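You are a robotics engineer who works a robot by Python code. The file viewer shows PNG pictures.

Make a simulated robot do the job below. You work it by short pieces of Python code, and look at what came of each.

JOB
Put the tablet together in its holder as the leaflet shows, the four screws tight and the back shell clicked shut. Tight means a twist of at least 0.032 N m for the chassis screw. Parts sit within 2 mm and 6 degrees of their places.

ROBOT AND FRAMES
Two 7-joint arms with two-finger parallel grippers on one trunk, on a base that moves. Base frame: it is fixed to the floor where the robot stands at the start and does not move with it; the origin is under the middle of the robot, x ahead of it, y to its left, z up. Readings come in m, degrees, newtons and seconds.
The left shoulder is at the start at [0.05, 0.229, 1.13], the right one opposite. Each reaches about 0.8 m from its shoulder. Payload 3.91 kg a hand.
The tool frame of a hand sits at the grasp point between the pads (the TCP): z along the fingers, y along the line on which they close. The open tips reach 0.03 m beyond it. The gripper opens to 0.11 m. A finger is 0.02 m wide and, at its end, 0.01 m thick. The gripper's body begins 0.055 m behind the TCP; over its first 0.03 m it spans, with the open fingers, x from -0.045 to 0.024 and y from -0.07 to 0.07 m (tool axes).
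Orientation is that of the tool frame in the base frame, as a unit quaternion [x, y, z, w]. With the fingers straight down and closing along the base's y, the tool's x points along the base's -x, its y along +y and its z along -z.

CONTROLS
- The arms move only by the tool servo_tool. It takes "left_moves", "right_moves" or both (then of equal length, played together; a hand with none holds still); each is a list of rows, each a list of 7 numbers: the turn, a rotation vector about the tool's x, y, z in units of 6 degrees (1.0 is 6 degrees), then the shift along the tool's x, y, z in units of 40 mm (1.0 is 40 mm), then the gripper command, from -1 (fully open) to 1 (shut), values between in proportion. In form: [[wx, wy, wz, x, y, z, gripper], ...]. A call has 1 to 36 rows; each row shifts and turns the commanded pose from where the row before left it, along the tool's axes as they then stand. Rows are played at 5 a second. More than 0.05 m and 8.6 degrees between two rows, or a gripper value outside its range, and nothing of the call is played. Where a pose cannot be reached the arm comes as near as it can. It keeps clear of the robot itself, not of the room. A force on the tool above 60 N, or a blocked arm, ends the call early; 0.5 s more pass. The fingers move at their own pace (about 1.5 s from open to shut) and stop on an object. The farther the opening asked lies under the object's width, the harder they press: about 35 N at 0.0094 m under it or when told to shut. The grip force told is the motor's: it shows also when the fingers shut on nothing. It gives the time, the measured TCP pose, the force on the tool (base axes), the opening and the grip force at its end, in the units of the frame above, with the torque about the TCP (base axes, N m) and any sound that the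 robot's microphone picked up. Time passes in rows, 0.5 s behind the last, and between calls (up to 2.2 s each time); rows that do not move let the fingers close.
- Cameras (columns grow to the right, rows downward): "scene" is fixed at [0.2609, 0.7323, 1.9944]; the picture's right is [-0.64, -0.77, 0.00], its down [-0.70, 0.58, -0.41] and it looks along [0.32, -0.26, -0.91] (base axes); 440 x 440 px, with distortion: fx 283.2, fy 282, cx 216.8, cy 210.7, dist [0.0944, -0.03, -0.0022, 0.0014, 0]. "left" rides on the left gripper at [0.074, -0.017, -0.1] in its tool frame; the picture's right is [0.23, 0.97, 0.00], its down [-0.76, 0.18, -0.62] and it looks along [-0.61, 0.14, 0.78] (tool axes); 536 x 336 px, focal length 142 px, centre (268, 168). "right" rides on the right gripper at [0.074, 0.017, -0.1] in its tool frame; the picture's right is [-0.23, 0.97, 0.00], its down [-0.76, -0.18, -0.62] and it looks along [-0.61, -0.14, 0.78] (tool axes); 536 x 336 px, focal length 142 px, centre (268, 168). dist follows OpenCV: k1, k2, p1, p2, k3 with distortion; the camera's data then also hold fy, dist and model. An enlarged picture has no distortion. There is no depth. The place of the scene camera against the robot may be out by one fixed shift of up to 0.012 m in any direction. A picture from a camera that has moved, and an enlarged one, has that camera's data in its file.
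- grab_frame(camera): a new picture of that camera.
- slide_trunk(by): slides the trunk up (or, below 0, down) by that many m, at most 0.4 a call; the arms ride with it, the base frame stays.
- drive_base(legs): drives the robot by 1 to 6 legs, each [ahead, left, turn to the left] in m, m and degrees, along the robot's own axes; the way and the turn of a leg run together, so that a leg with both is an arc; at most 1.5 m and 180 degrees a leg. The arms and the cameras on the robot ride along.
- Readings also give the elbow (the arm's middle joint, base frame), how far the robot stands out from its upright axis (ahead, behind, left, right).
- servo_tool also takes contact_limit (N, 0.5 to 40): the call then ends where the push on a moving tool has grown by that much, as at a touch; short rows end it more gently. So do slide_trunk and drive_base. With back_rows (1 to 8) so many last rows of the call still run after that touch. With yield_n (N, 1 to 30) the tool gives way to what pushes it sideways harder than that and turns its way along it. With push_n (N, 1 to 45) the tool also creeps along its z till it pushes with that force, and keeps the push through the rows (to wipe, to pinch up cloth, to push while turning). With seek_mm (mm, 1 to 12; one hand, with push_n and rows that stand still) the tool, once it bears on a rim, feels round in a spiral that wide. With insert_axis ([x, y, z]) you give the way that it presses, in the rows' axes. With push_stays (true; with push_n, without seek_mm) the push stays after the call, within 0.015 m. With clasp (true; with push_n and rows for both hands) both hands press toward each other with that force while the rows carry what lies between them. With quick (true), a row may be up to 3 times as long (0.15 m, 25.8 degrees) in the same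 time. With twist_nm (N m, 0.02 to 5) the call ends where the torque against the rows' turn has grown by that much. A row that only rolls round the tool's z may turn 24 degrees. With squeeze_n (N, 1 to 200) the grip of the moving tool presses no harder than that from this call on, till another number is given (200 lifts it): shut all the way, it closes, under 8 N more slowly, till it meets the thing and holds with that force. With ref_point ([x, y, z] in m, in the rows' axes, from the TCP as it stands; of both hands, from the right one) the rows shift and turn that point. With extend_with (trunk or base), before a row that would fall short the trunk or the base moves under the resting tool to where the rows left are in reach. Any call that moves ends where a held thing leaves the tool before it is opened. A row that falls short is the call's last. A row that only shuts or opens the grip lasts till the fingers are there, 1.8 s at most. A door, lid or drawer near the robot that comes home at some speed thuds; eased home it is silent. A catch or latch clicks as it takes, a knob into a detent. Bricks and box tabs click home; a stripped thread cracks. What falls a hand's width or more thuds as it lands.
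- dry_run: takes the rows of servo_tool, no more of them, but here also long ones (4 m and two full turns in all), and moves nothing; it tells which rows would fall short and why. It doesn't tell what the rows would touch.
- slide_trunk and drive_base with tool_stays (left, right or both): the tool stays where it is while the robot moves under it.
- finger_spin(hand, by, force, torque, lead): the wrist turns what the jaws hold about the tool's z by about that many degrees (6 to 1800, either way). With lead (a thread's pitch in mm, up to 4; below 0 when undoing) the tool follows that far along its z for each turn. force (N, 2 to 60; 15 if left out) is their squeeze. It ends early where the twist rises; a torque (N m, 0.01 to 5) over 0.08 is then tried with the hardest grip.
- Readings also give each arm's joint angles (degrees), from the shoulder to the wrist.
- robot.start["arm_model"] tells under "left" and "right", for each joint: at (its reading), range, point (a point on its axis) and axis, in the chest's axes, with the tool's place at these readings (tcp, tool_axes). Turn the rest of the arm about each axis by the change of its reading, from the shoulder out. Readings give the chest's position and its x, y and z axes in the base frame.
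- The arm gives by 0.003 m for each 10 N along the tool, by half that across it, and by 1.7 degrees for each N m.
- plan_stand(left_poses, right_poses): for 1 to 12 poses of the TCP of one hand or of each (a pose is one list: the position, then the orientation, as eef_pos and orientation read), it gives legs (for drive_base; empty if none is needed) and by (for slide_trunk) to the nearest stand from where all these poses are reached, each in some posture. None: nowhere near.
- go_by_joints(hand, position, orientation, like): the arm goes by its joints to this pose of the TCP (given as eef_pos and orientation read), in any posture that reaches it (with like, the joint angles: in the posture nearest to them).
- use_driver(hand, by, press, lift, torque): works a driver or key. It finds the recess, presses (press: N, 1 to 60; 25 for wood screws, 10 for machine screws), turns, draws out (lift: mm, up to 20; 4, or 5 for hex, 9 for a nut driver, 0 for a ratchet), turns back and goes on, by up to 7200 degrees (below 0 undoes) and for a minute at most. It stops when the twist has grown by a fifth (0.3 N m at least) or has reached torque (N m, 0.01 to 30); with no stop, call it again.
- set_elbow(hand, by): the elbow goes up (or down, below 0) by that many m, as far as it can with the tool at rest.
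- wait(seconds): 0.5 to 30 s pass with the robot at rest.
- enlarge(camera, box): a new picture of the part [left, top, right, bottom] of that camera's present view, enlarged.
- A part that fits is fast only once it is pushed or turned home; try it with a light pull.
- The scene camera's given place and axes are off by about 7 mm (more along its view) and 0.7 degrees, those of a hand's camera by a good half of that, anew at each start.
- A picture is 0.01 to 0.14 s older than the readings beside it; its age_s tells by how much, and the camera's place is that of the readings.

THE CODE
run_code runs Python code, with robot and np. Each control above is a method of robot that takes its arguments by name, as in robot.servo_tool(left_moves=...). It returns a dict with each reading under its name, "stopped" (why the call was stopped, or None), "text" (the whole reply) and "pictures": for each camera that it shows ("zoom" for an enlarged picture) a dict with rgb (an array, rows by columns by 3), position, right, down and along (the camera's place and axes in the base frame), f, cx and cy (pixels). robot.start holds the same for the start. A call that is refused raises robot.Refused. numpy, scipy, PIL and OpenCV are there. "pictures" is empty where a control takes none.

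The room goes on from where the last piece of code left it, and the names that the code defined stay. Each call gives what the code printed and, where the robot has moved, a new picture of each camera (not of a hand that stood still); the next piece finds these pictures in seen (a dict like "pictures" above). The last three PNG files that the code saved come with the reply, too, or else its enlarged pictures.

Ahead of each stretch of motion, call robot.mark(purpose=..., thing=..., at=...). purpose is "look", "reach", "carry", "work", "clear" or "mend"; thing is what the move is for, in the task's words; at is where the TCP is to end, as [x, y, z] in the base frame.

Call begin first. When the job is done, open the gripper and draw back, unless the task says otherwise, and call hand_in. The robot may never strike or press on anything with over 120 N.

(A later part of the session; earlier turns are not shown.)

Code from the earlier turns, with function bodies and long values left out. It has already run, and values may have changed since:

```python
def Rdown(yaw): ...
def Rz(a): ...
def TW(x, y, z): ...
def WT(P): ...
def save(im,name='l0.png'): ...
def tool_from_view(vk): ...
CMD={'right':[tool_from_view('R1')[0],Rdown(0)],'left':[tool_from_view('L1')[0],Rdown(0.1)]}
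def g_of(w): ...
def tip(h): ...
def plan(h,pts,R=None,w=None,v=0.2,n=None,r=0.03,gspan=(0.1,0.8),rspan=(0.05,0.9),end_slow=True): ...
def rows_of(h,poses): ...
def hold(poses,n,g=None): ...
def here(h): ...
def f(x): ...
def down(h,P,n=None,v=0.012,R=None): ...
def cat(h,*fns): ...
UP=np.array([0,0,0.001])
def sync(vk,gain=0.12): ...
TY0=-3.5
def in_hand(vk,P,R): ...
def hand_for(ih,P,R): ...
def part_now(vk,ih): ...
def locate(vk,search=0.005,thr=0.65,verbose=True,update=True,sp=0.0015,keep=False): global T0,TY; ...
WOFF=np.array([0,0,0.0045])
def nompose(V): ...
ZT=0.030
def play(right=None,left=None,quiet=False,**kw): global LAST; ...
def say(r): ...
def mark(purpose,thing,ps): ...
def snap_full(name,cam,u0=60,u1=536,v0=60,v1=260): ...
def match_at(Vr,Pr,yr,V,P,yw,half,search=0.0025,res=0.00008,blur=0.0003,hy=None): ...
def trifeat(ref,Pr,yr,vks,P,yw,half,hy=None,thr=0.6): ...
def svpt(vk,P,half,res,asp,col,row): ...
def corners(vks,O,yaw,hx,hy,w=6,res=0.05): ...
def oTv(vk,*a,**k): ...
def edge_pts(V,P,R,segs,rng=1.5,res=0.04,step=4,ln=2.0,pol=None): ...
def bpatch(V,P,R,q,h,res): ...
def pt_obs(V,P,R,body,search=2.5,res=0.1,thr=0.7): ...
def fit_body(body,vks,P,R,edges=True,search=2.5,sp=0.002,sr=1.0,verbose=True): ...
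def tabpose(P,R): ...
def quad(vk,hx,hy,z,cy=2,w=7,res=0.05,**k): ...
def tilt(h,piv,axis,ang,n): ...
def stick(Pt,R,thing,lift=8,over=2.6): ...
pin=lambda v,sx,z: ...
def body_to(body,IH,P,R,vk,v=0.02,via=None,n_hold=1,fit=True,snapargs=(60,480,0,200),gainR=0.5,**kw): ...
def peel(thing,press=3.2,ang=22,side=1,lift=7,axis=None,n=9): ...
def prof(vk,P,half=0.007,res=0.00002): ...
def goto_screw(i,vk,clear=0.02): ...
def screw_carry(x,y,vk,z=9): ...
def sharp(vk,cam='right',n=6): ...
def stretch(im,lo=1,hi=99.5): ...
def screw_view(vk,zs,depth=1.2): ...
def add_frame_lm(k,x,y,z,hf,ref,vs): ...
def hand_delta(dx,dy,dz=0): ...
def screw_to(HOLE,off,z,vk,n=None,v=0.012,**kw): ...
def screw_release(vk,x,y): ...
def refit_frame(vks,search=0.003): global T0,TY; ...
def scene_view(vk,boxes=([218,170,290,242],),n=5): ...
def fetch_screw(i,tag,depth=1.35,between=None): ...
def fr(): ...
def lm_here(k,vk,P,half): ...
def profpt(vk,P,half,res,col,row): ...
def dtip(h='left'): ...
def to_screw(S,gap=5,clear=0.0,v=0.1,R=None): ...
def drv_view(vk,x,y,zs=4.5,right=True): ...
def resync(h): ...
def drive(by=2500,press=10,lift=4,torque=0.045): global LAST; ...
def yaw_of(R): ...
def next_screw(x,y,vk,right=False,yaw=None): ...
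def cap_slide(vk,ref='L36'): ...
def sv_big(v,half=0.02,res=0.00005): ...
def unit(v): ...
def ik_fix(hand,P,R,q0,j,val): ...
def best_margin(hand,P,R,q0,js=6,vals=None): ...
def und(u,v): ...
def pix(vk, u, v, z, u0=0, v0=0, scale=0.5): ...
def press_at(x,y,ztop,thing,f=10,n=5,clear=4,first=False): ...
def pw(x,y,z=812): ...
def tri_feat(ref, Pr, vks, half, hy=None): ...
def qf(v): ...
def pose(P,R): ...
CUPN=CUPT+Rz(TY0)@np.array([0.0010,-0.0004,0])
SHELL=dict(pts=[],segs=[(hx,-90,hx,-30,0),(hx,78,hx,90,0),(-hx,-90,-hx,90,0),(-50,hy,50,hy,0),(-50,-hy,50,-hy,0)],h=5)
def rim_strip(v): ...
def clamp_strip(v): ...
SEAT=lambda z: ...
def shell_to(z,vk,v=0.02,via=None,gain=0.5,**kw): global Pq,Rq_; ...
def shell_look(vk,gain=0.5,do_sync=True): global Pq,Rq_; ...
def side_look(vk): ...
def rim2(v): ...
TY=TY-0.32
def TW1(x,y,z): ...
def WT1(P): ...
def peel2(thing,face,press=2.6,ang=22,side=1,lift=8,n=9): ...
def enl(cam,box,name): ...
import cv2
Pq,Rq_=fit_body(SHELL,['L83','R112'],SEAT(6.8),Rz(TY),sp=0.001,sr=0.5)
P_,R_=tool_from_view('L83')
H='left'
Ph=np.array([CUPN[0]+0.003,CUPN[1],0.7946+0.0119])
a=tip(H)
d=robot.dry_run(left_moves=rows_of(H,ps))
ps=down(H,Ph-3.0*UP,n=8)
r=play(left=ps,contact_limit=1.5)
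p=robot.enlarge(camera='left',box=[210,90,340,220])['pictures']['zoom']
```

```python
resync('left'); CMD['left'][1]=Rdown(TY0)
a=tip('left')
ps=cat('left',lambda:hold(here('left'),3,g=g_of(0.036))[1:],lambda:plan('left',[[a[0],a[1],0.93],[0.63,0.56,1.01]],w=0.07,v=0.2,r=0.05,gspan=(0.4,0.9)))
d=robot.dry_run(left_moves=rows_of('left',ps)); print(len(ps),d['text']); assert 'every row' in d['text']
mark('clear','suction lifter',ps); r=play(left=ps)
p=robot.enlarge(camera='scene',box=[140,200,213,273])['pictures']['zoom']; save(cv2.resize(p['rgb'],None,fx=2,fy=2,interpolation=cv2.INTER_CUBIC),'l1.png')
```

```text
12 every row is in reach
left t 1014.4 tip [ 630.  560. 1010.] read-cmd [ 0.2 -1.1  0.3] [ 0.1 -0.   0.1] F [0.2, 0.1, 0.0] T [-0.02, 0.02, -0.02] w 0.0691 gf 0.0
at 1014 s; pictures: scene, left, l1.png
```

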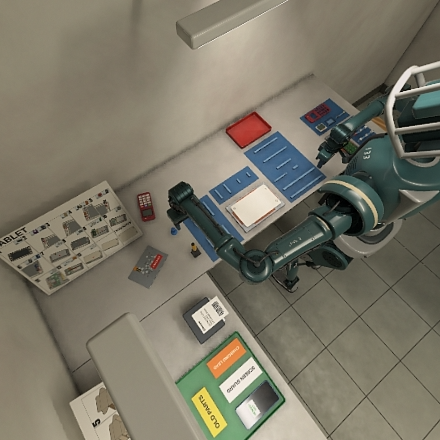

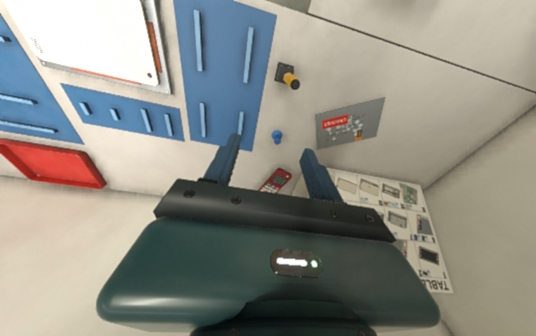

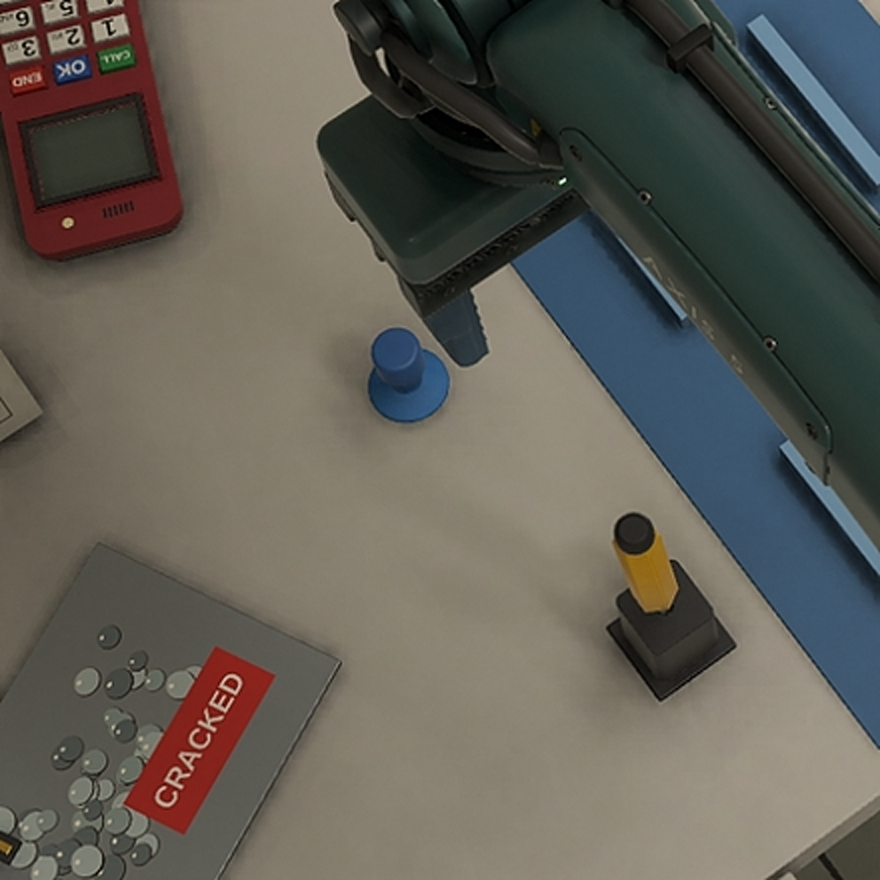

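```python
H='right'; sync('R112')
def to_press(x,y,z0):
    a=tip('right'); Pt=TW(x,y,7.0+1.1+0.8); z=max(a[2],Pt[2]+z0/1000)
    return hold(plan('right',[[a[0],a[1],z],[Pt[0],Pt[1],z],Pt],R=Rdown(TY),w=0.002,v=0.15,r=0.015,gspan=(0.05,0.6)),1)
ps=to_press(0,-72,12)
d=robot.dry_run(right_moves=rows_of('right',ps)); print(len(ps),d['text']); assert 'every row' in d['text']
mark('work','back shell',ps); r=play(ps)
r=play(here('right')*6,push_n=15); print(' pressed at',WT(np.array(r['right_eef_pos'])-WOFF+CMD['right'][1][:,2]*ZT).round(2))
snap_full('R113','right',0,536,0,220); locate('R113',update=False)
Pq,Rq_=fit_body(SHELL,['R113'],TW(0.1,2.6,6.9),Rz(TY),sp=0.001,sr=0.5); print(' shell',*tabpose(Pq,Rq_))
P_,R_=tool_from_view('R113'); print('tip vis',WT(P_+R_[:,2]*ZT))
p=robot.enlarge(camera='scene',box=[220,170,293,243])['pictures']['zoom']; save(cv2.resize(p['rgb'],None,fx=2,fy=2,interpolation=cv2.INTER_CUBIC),'l1.png')
```

```text
sync right [-0.04 -0.04  0.14] [ 0.03 -0.16  0.  ]
17 every row is in reach
right t 1018.1 tip [563.7 160.5 820. ] read-cmd [ 0.9  0.6 -0.5] [-0.4 -0.2  0.2] F [-0.6, -0.5, 0.3] T [0.0, 0.03, 0.01] w 0.0001 gf 14.3
right t 1019.5 tip [563.7 160.5 820. ] read-cmd [ 0.4  1.1 -1.8] [-0.4 -0.3  0.3] F [0.2, -3.2, 14.4] T [-0.09, 0.05, -0.06] w 0.0001 gf 14.9
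 pressed at [  0.36 -70.9    7.1 ]
R113 14 lm med 1.23 bad ['mL2', 'mM3', 'blkA'] adj [-0.02  0.01 -0.04] [ 0.2  0.8 -0.2] frame 0 [0. 0.] 0.0 
fit [(4, 101)] med 0.14 moved [0.06 0.19 0.06] [ 0.14  0.17 -0.01] sd [0.01 0.04 0.05] [0.04 0.04 0.01]
 shell [0.15 2.8  6.96] [ 0.13  0.18 -0.01]
tip vis [  0.99275468 -71.19615044   7.89104585]
at 1020 s; pictures: scene, right, l1.png
```

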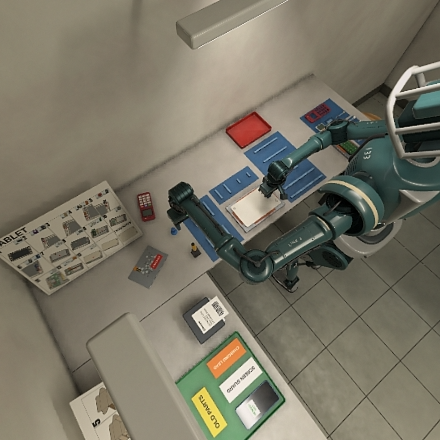

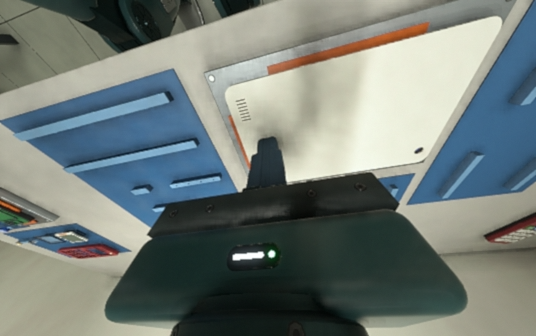

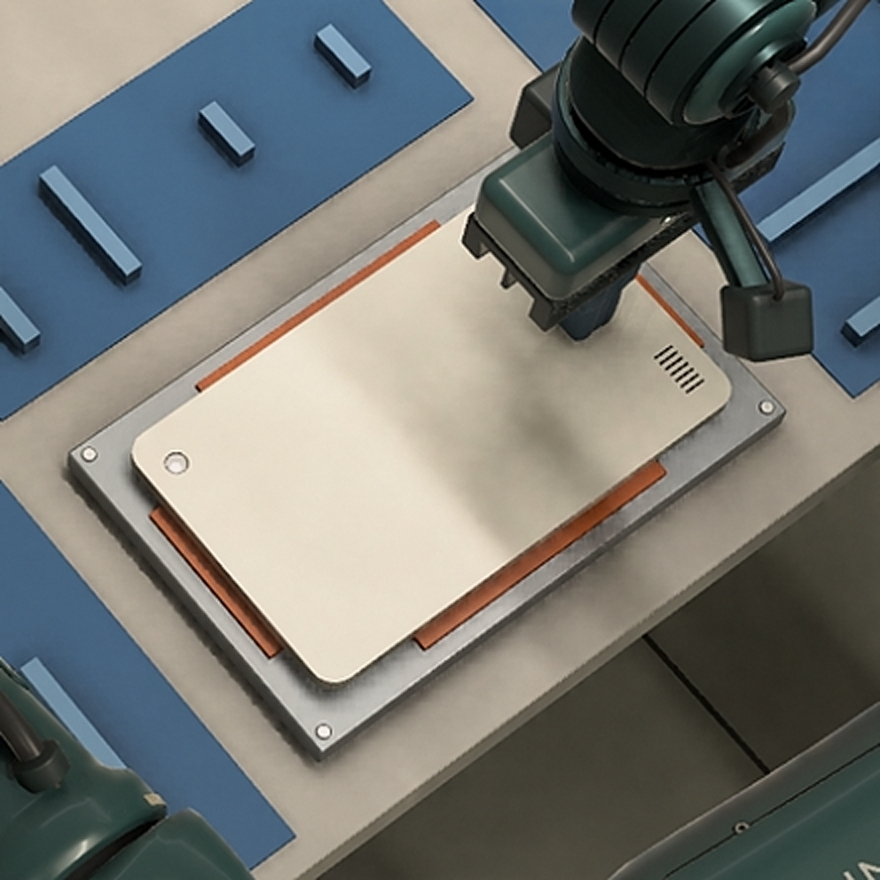

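```python
sync('R113'); CMD['right'][0]=CMD['right'][0]-4.3*UP
a=tip('right'); Pt=TW(0,76,7.0+1.1+0.8); z=Pt[2]+0.012
ps=hold(plan('right',[[a[0],a[1],z],[Pt[0],Pt[1],z],Pt],R=Rdown(TY),v=0.12,r=0.008),1)
d=robot.dry_run(right_moves=rows_of('right',ps)); print(len(ps),d['text']); assert 'every row' in d['text']
print([WT(p+R[:,2]*ZT).round(1).tolist() for p,R,g in ps])
```

```text
sync right [ 1.04  0.74 -1.01] [-0.27 -0.18  0.19]
12 right hand would fall short: row 5, 6, 7, 8, 9 (row 5: the arm would meet the robot's body; short by 0.02 m and 0.0 degrees; no clear posture reaches the last pose from here; it does with the base 0.0 m ahead and 0.1 to the left and the trunk moved by -0.15; with extend_with the robot looks for a place from which the rows are in reach)
Traceback (most recent call last):
  File "code254", line 4, in <module>
    d=robot.dry_run(right_moves=rows_of('right',ps)); print(len(ps),d['text']); assert 'every row' in d['text']
                                                                                       ^^^^^^^^^^^^^^^^^^^^^^^^
AssertionError
at 1020 s; pictures: scene
```

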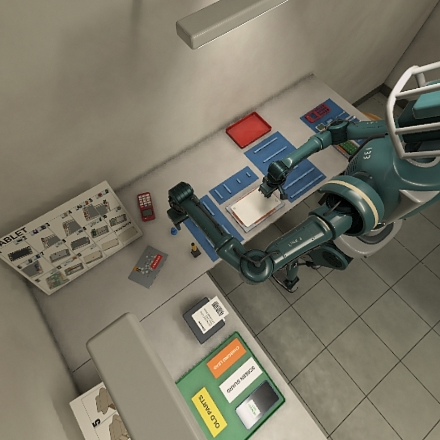

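```python
a=tip('right')
ps=plan('right',[[a[0],a[1],0.87],[0.53,-0.06,0.95]],R=Rdown(TY),w=0.07,v=0.18,r=0.03,gspan=(0.3,0.9))
d=robot.dry_run(right_moves=rows_of('right',ps)); print(len(ps),d['text']); assert 'every row' in d['text']
mark('clear','back shell',ps); r=play(ps)
snap_full('R114','right',0,536,0,220); locate('R114',update=False)
Pq,Rq_=fit_body(SHELL,['R114'],TW(0.1,2.6,6.9),Rz(TY),sp=0.001,sr=0.5); print(' shell',*tabpose(Pq,Rq_))
p=robot.enlarge(camera='scene',box=[220,170,293,243])['pictures']['zoom']; save(cv2.resize(p['rgb'],None,fx=2,fy=2,interpolation=cv2.INTER_CUBIC),'l1.png')
p=robot.enlarge(camera='scene',box=[120,90,360,330])['pictures']['zoom']; save(cv2.resize(p['rgb'],None,fx=2,fy=2,interpolation=cv2.INTER_CUBIC),'l0.png')
s0=robot.start['pictures']['scene']['rgb']; s1=robot.grab_frame(camera='scene')['pictures']['scene']['rgb']
save(cv2.resize(np.hstack([s0,s1]),None,fx=1.8,fy=1.8,interpolation=cv2.INTER_CUBIC),'l2.png')
```

```text
12 every row is in reach
right t 1022.2 tip [530. -60. 950.] read-cmd [-0.3 -1.3 -1.4] [-0.1  0.1  0. ] F [-0.6, 0.0, 0.0] T [0.0, 0.0, 0.01] w 0.0699 gf 0.0
R114 12 lm med 1.03 bad ['mM3'] adj [ 0.15 -0.14 -0.01] [-0.8 -0.1  0.4] frame 0 [0. 0.] 0.0 
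fit [(6, 94)] med 0.11 moved [-0.05  0.29  0.06] [ 0.07 -0.04 -0.01] sd [0.05 0.12 0.14] [0.03 0.07 0.02]
 shell [0.03 2.88 6.96] [ 0.07 -0.04 -0.01]
at 1022 s; pictures: scene, right, l1.png, l0.png, l2.png
```

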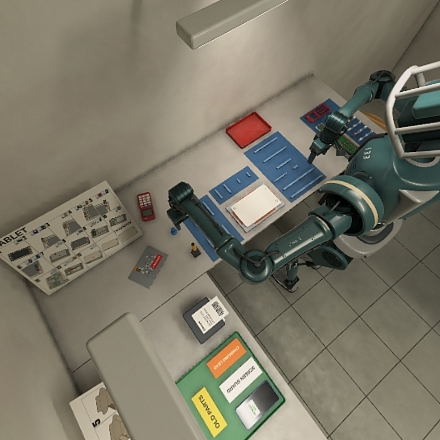

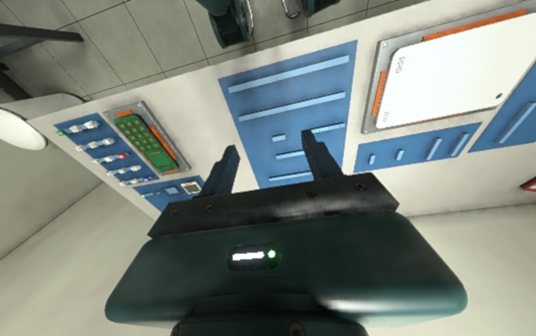

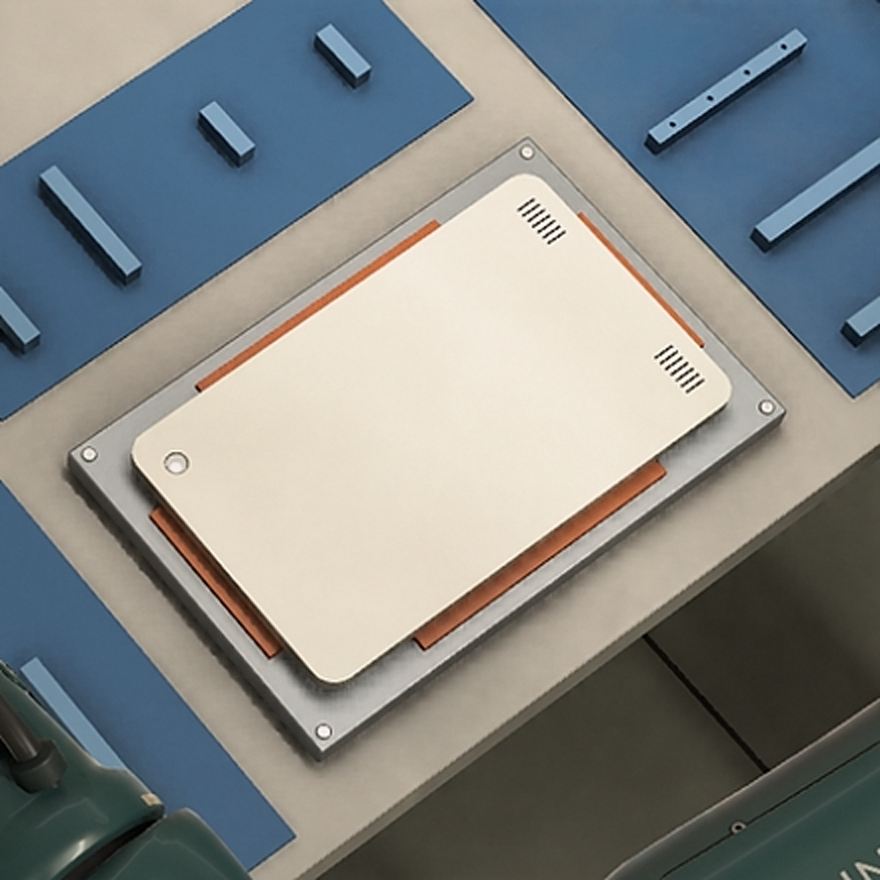

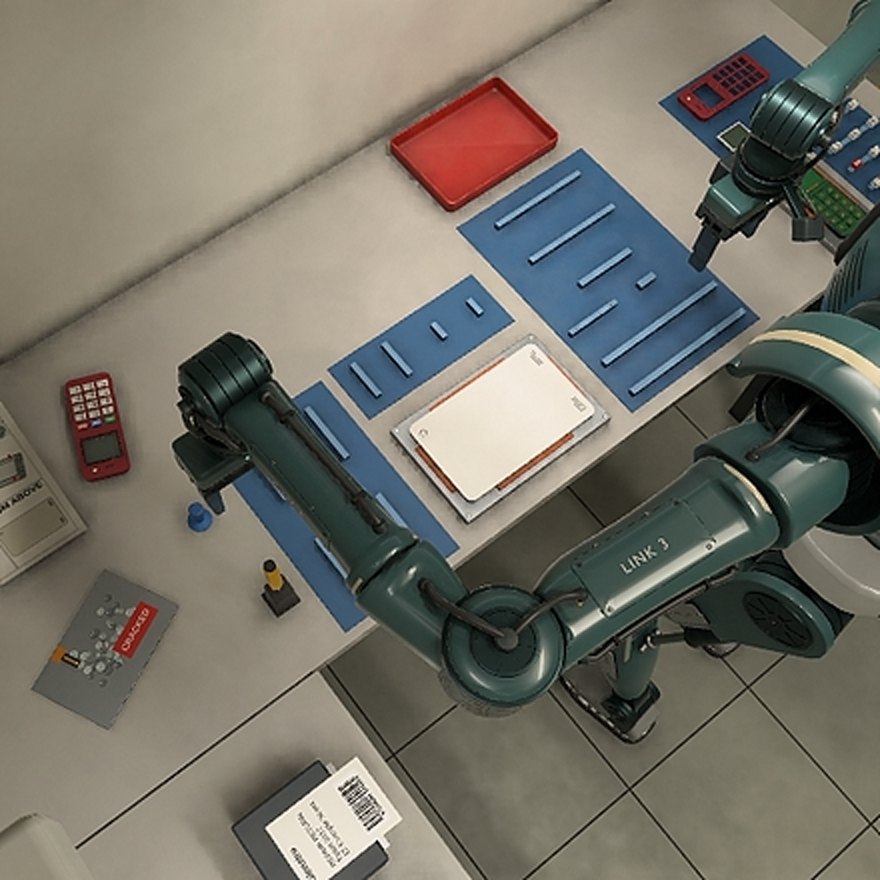

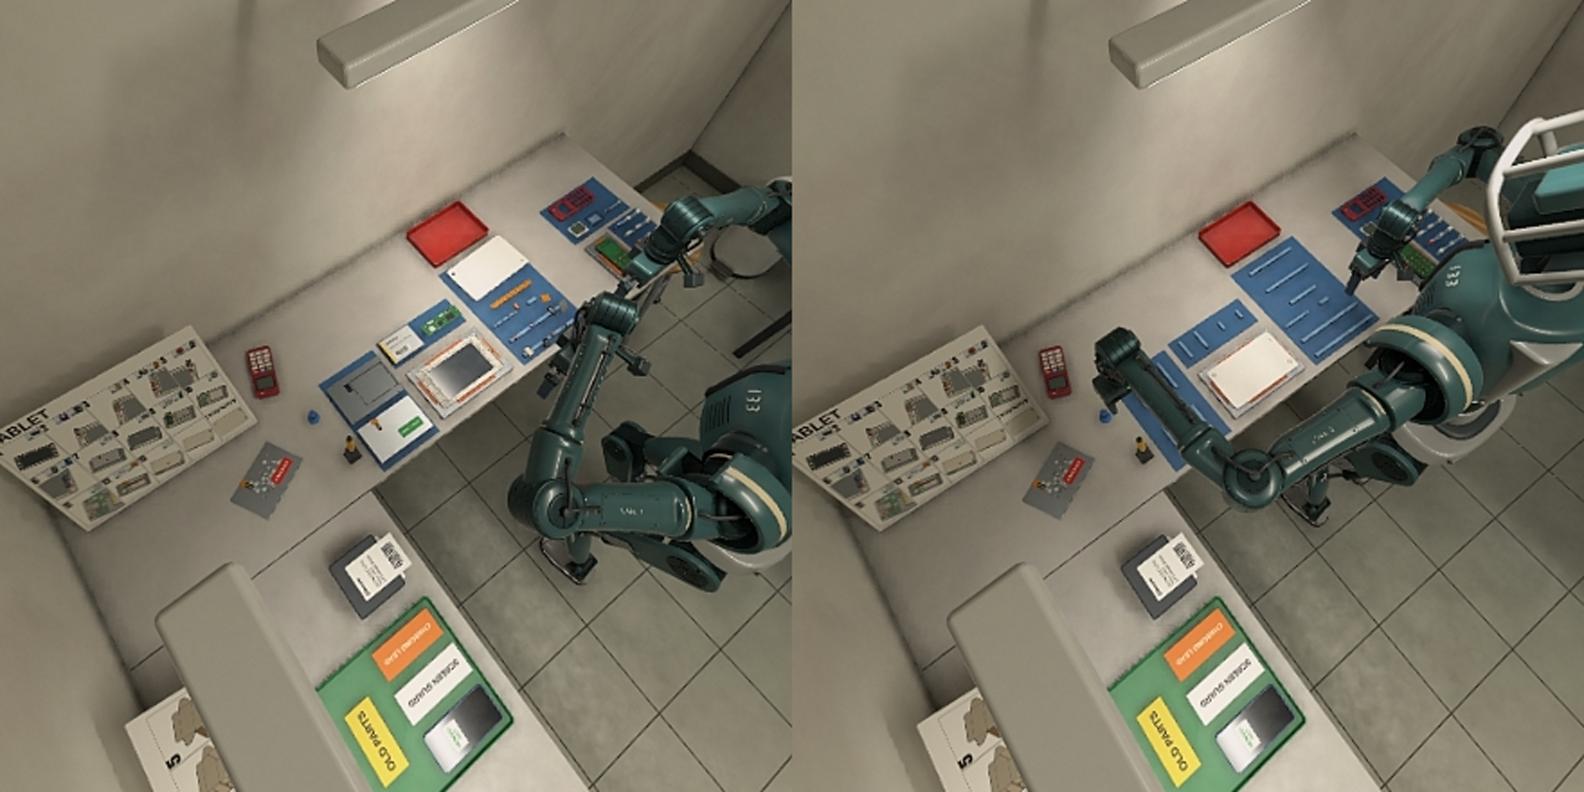

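Request:
hand_in()

```text
Handed in.
```

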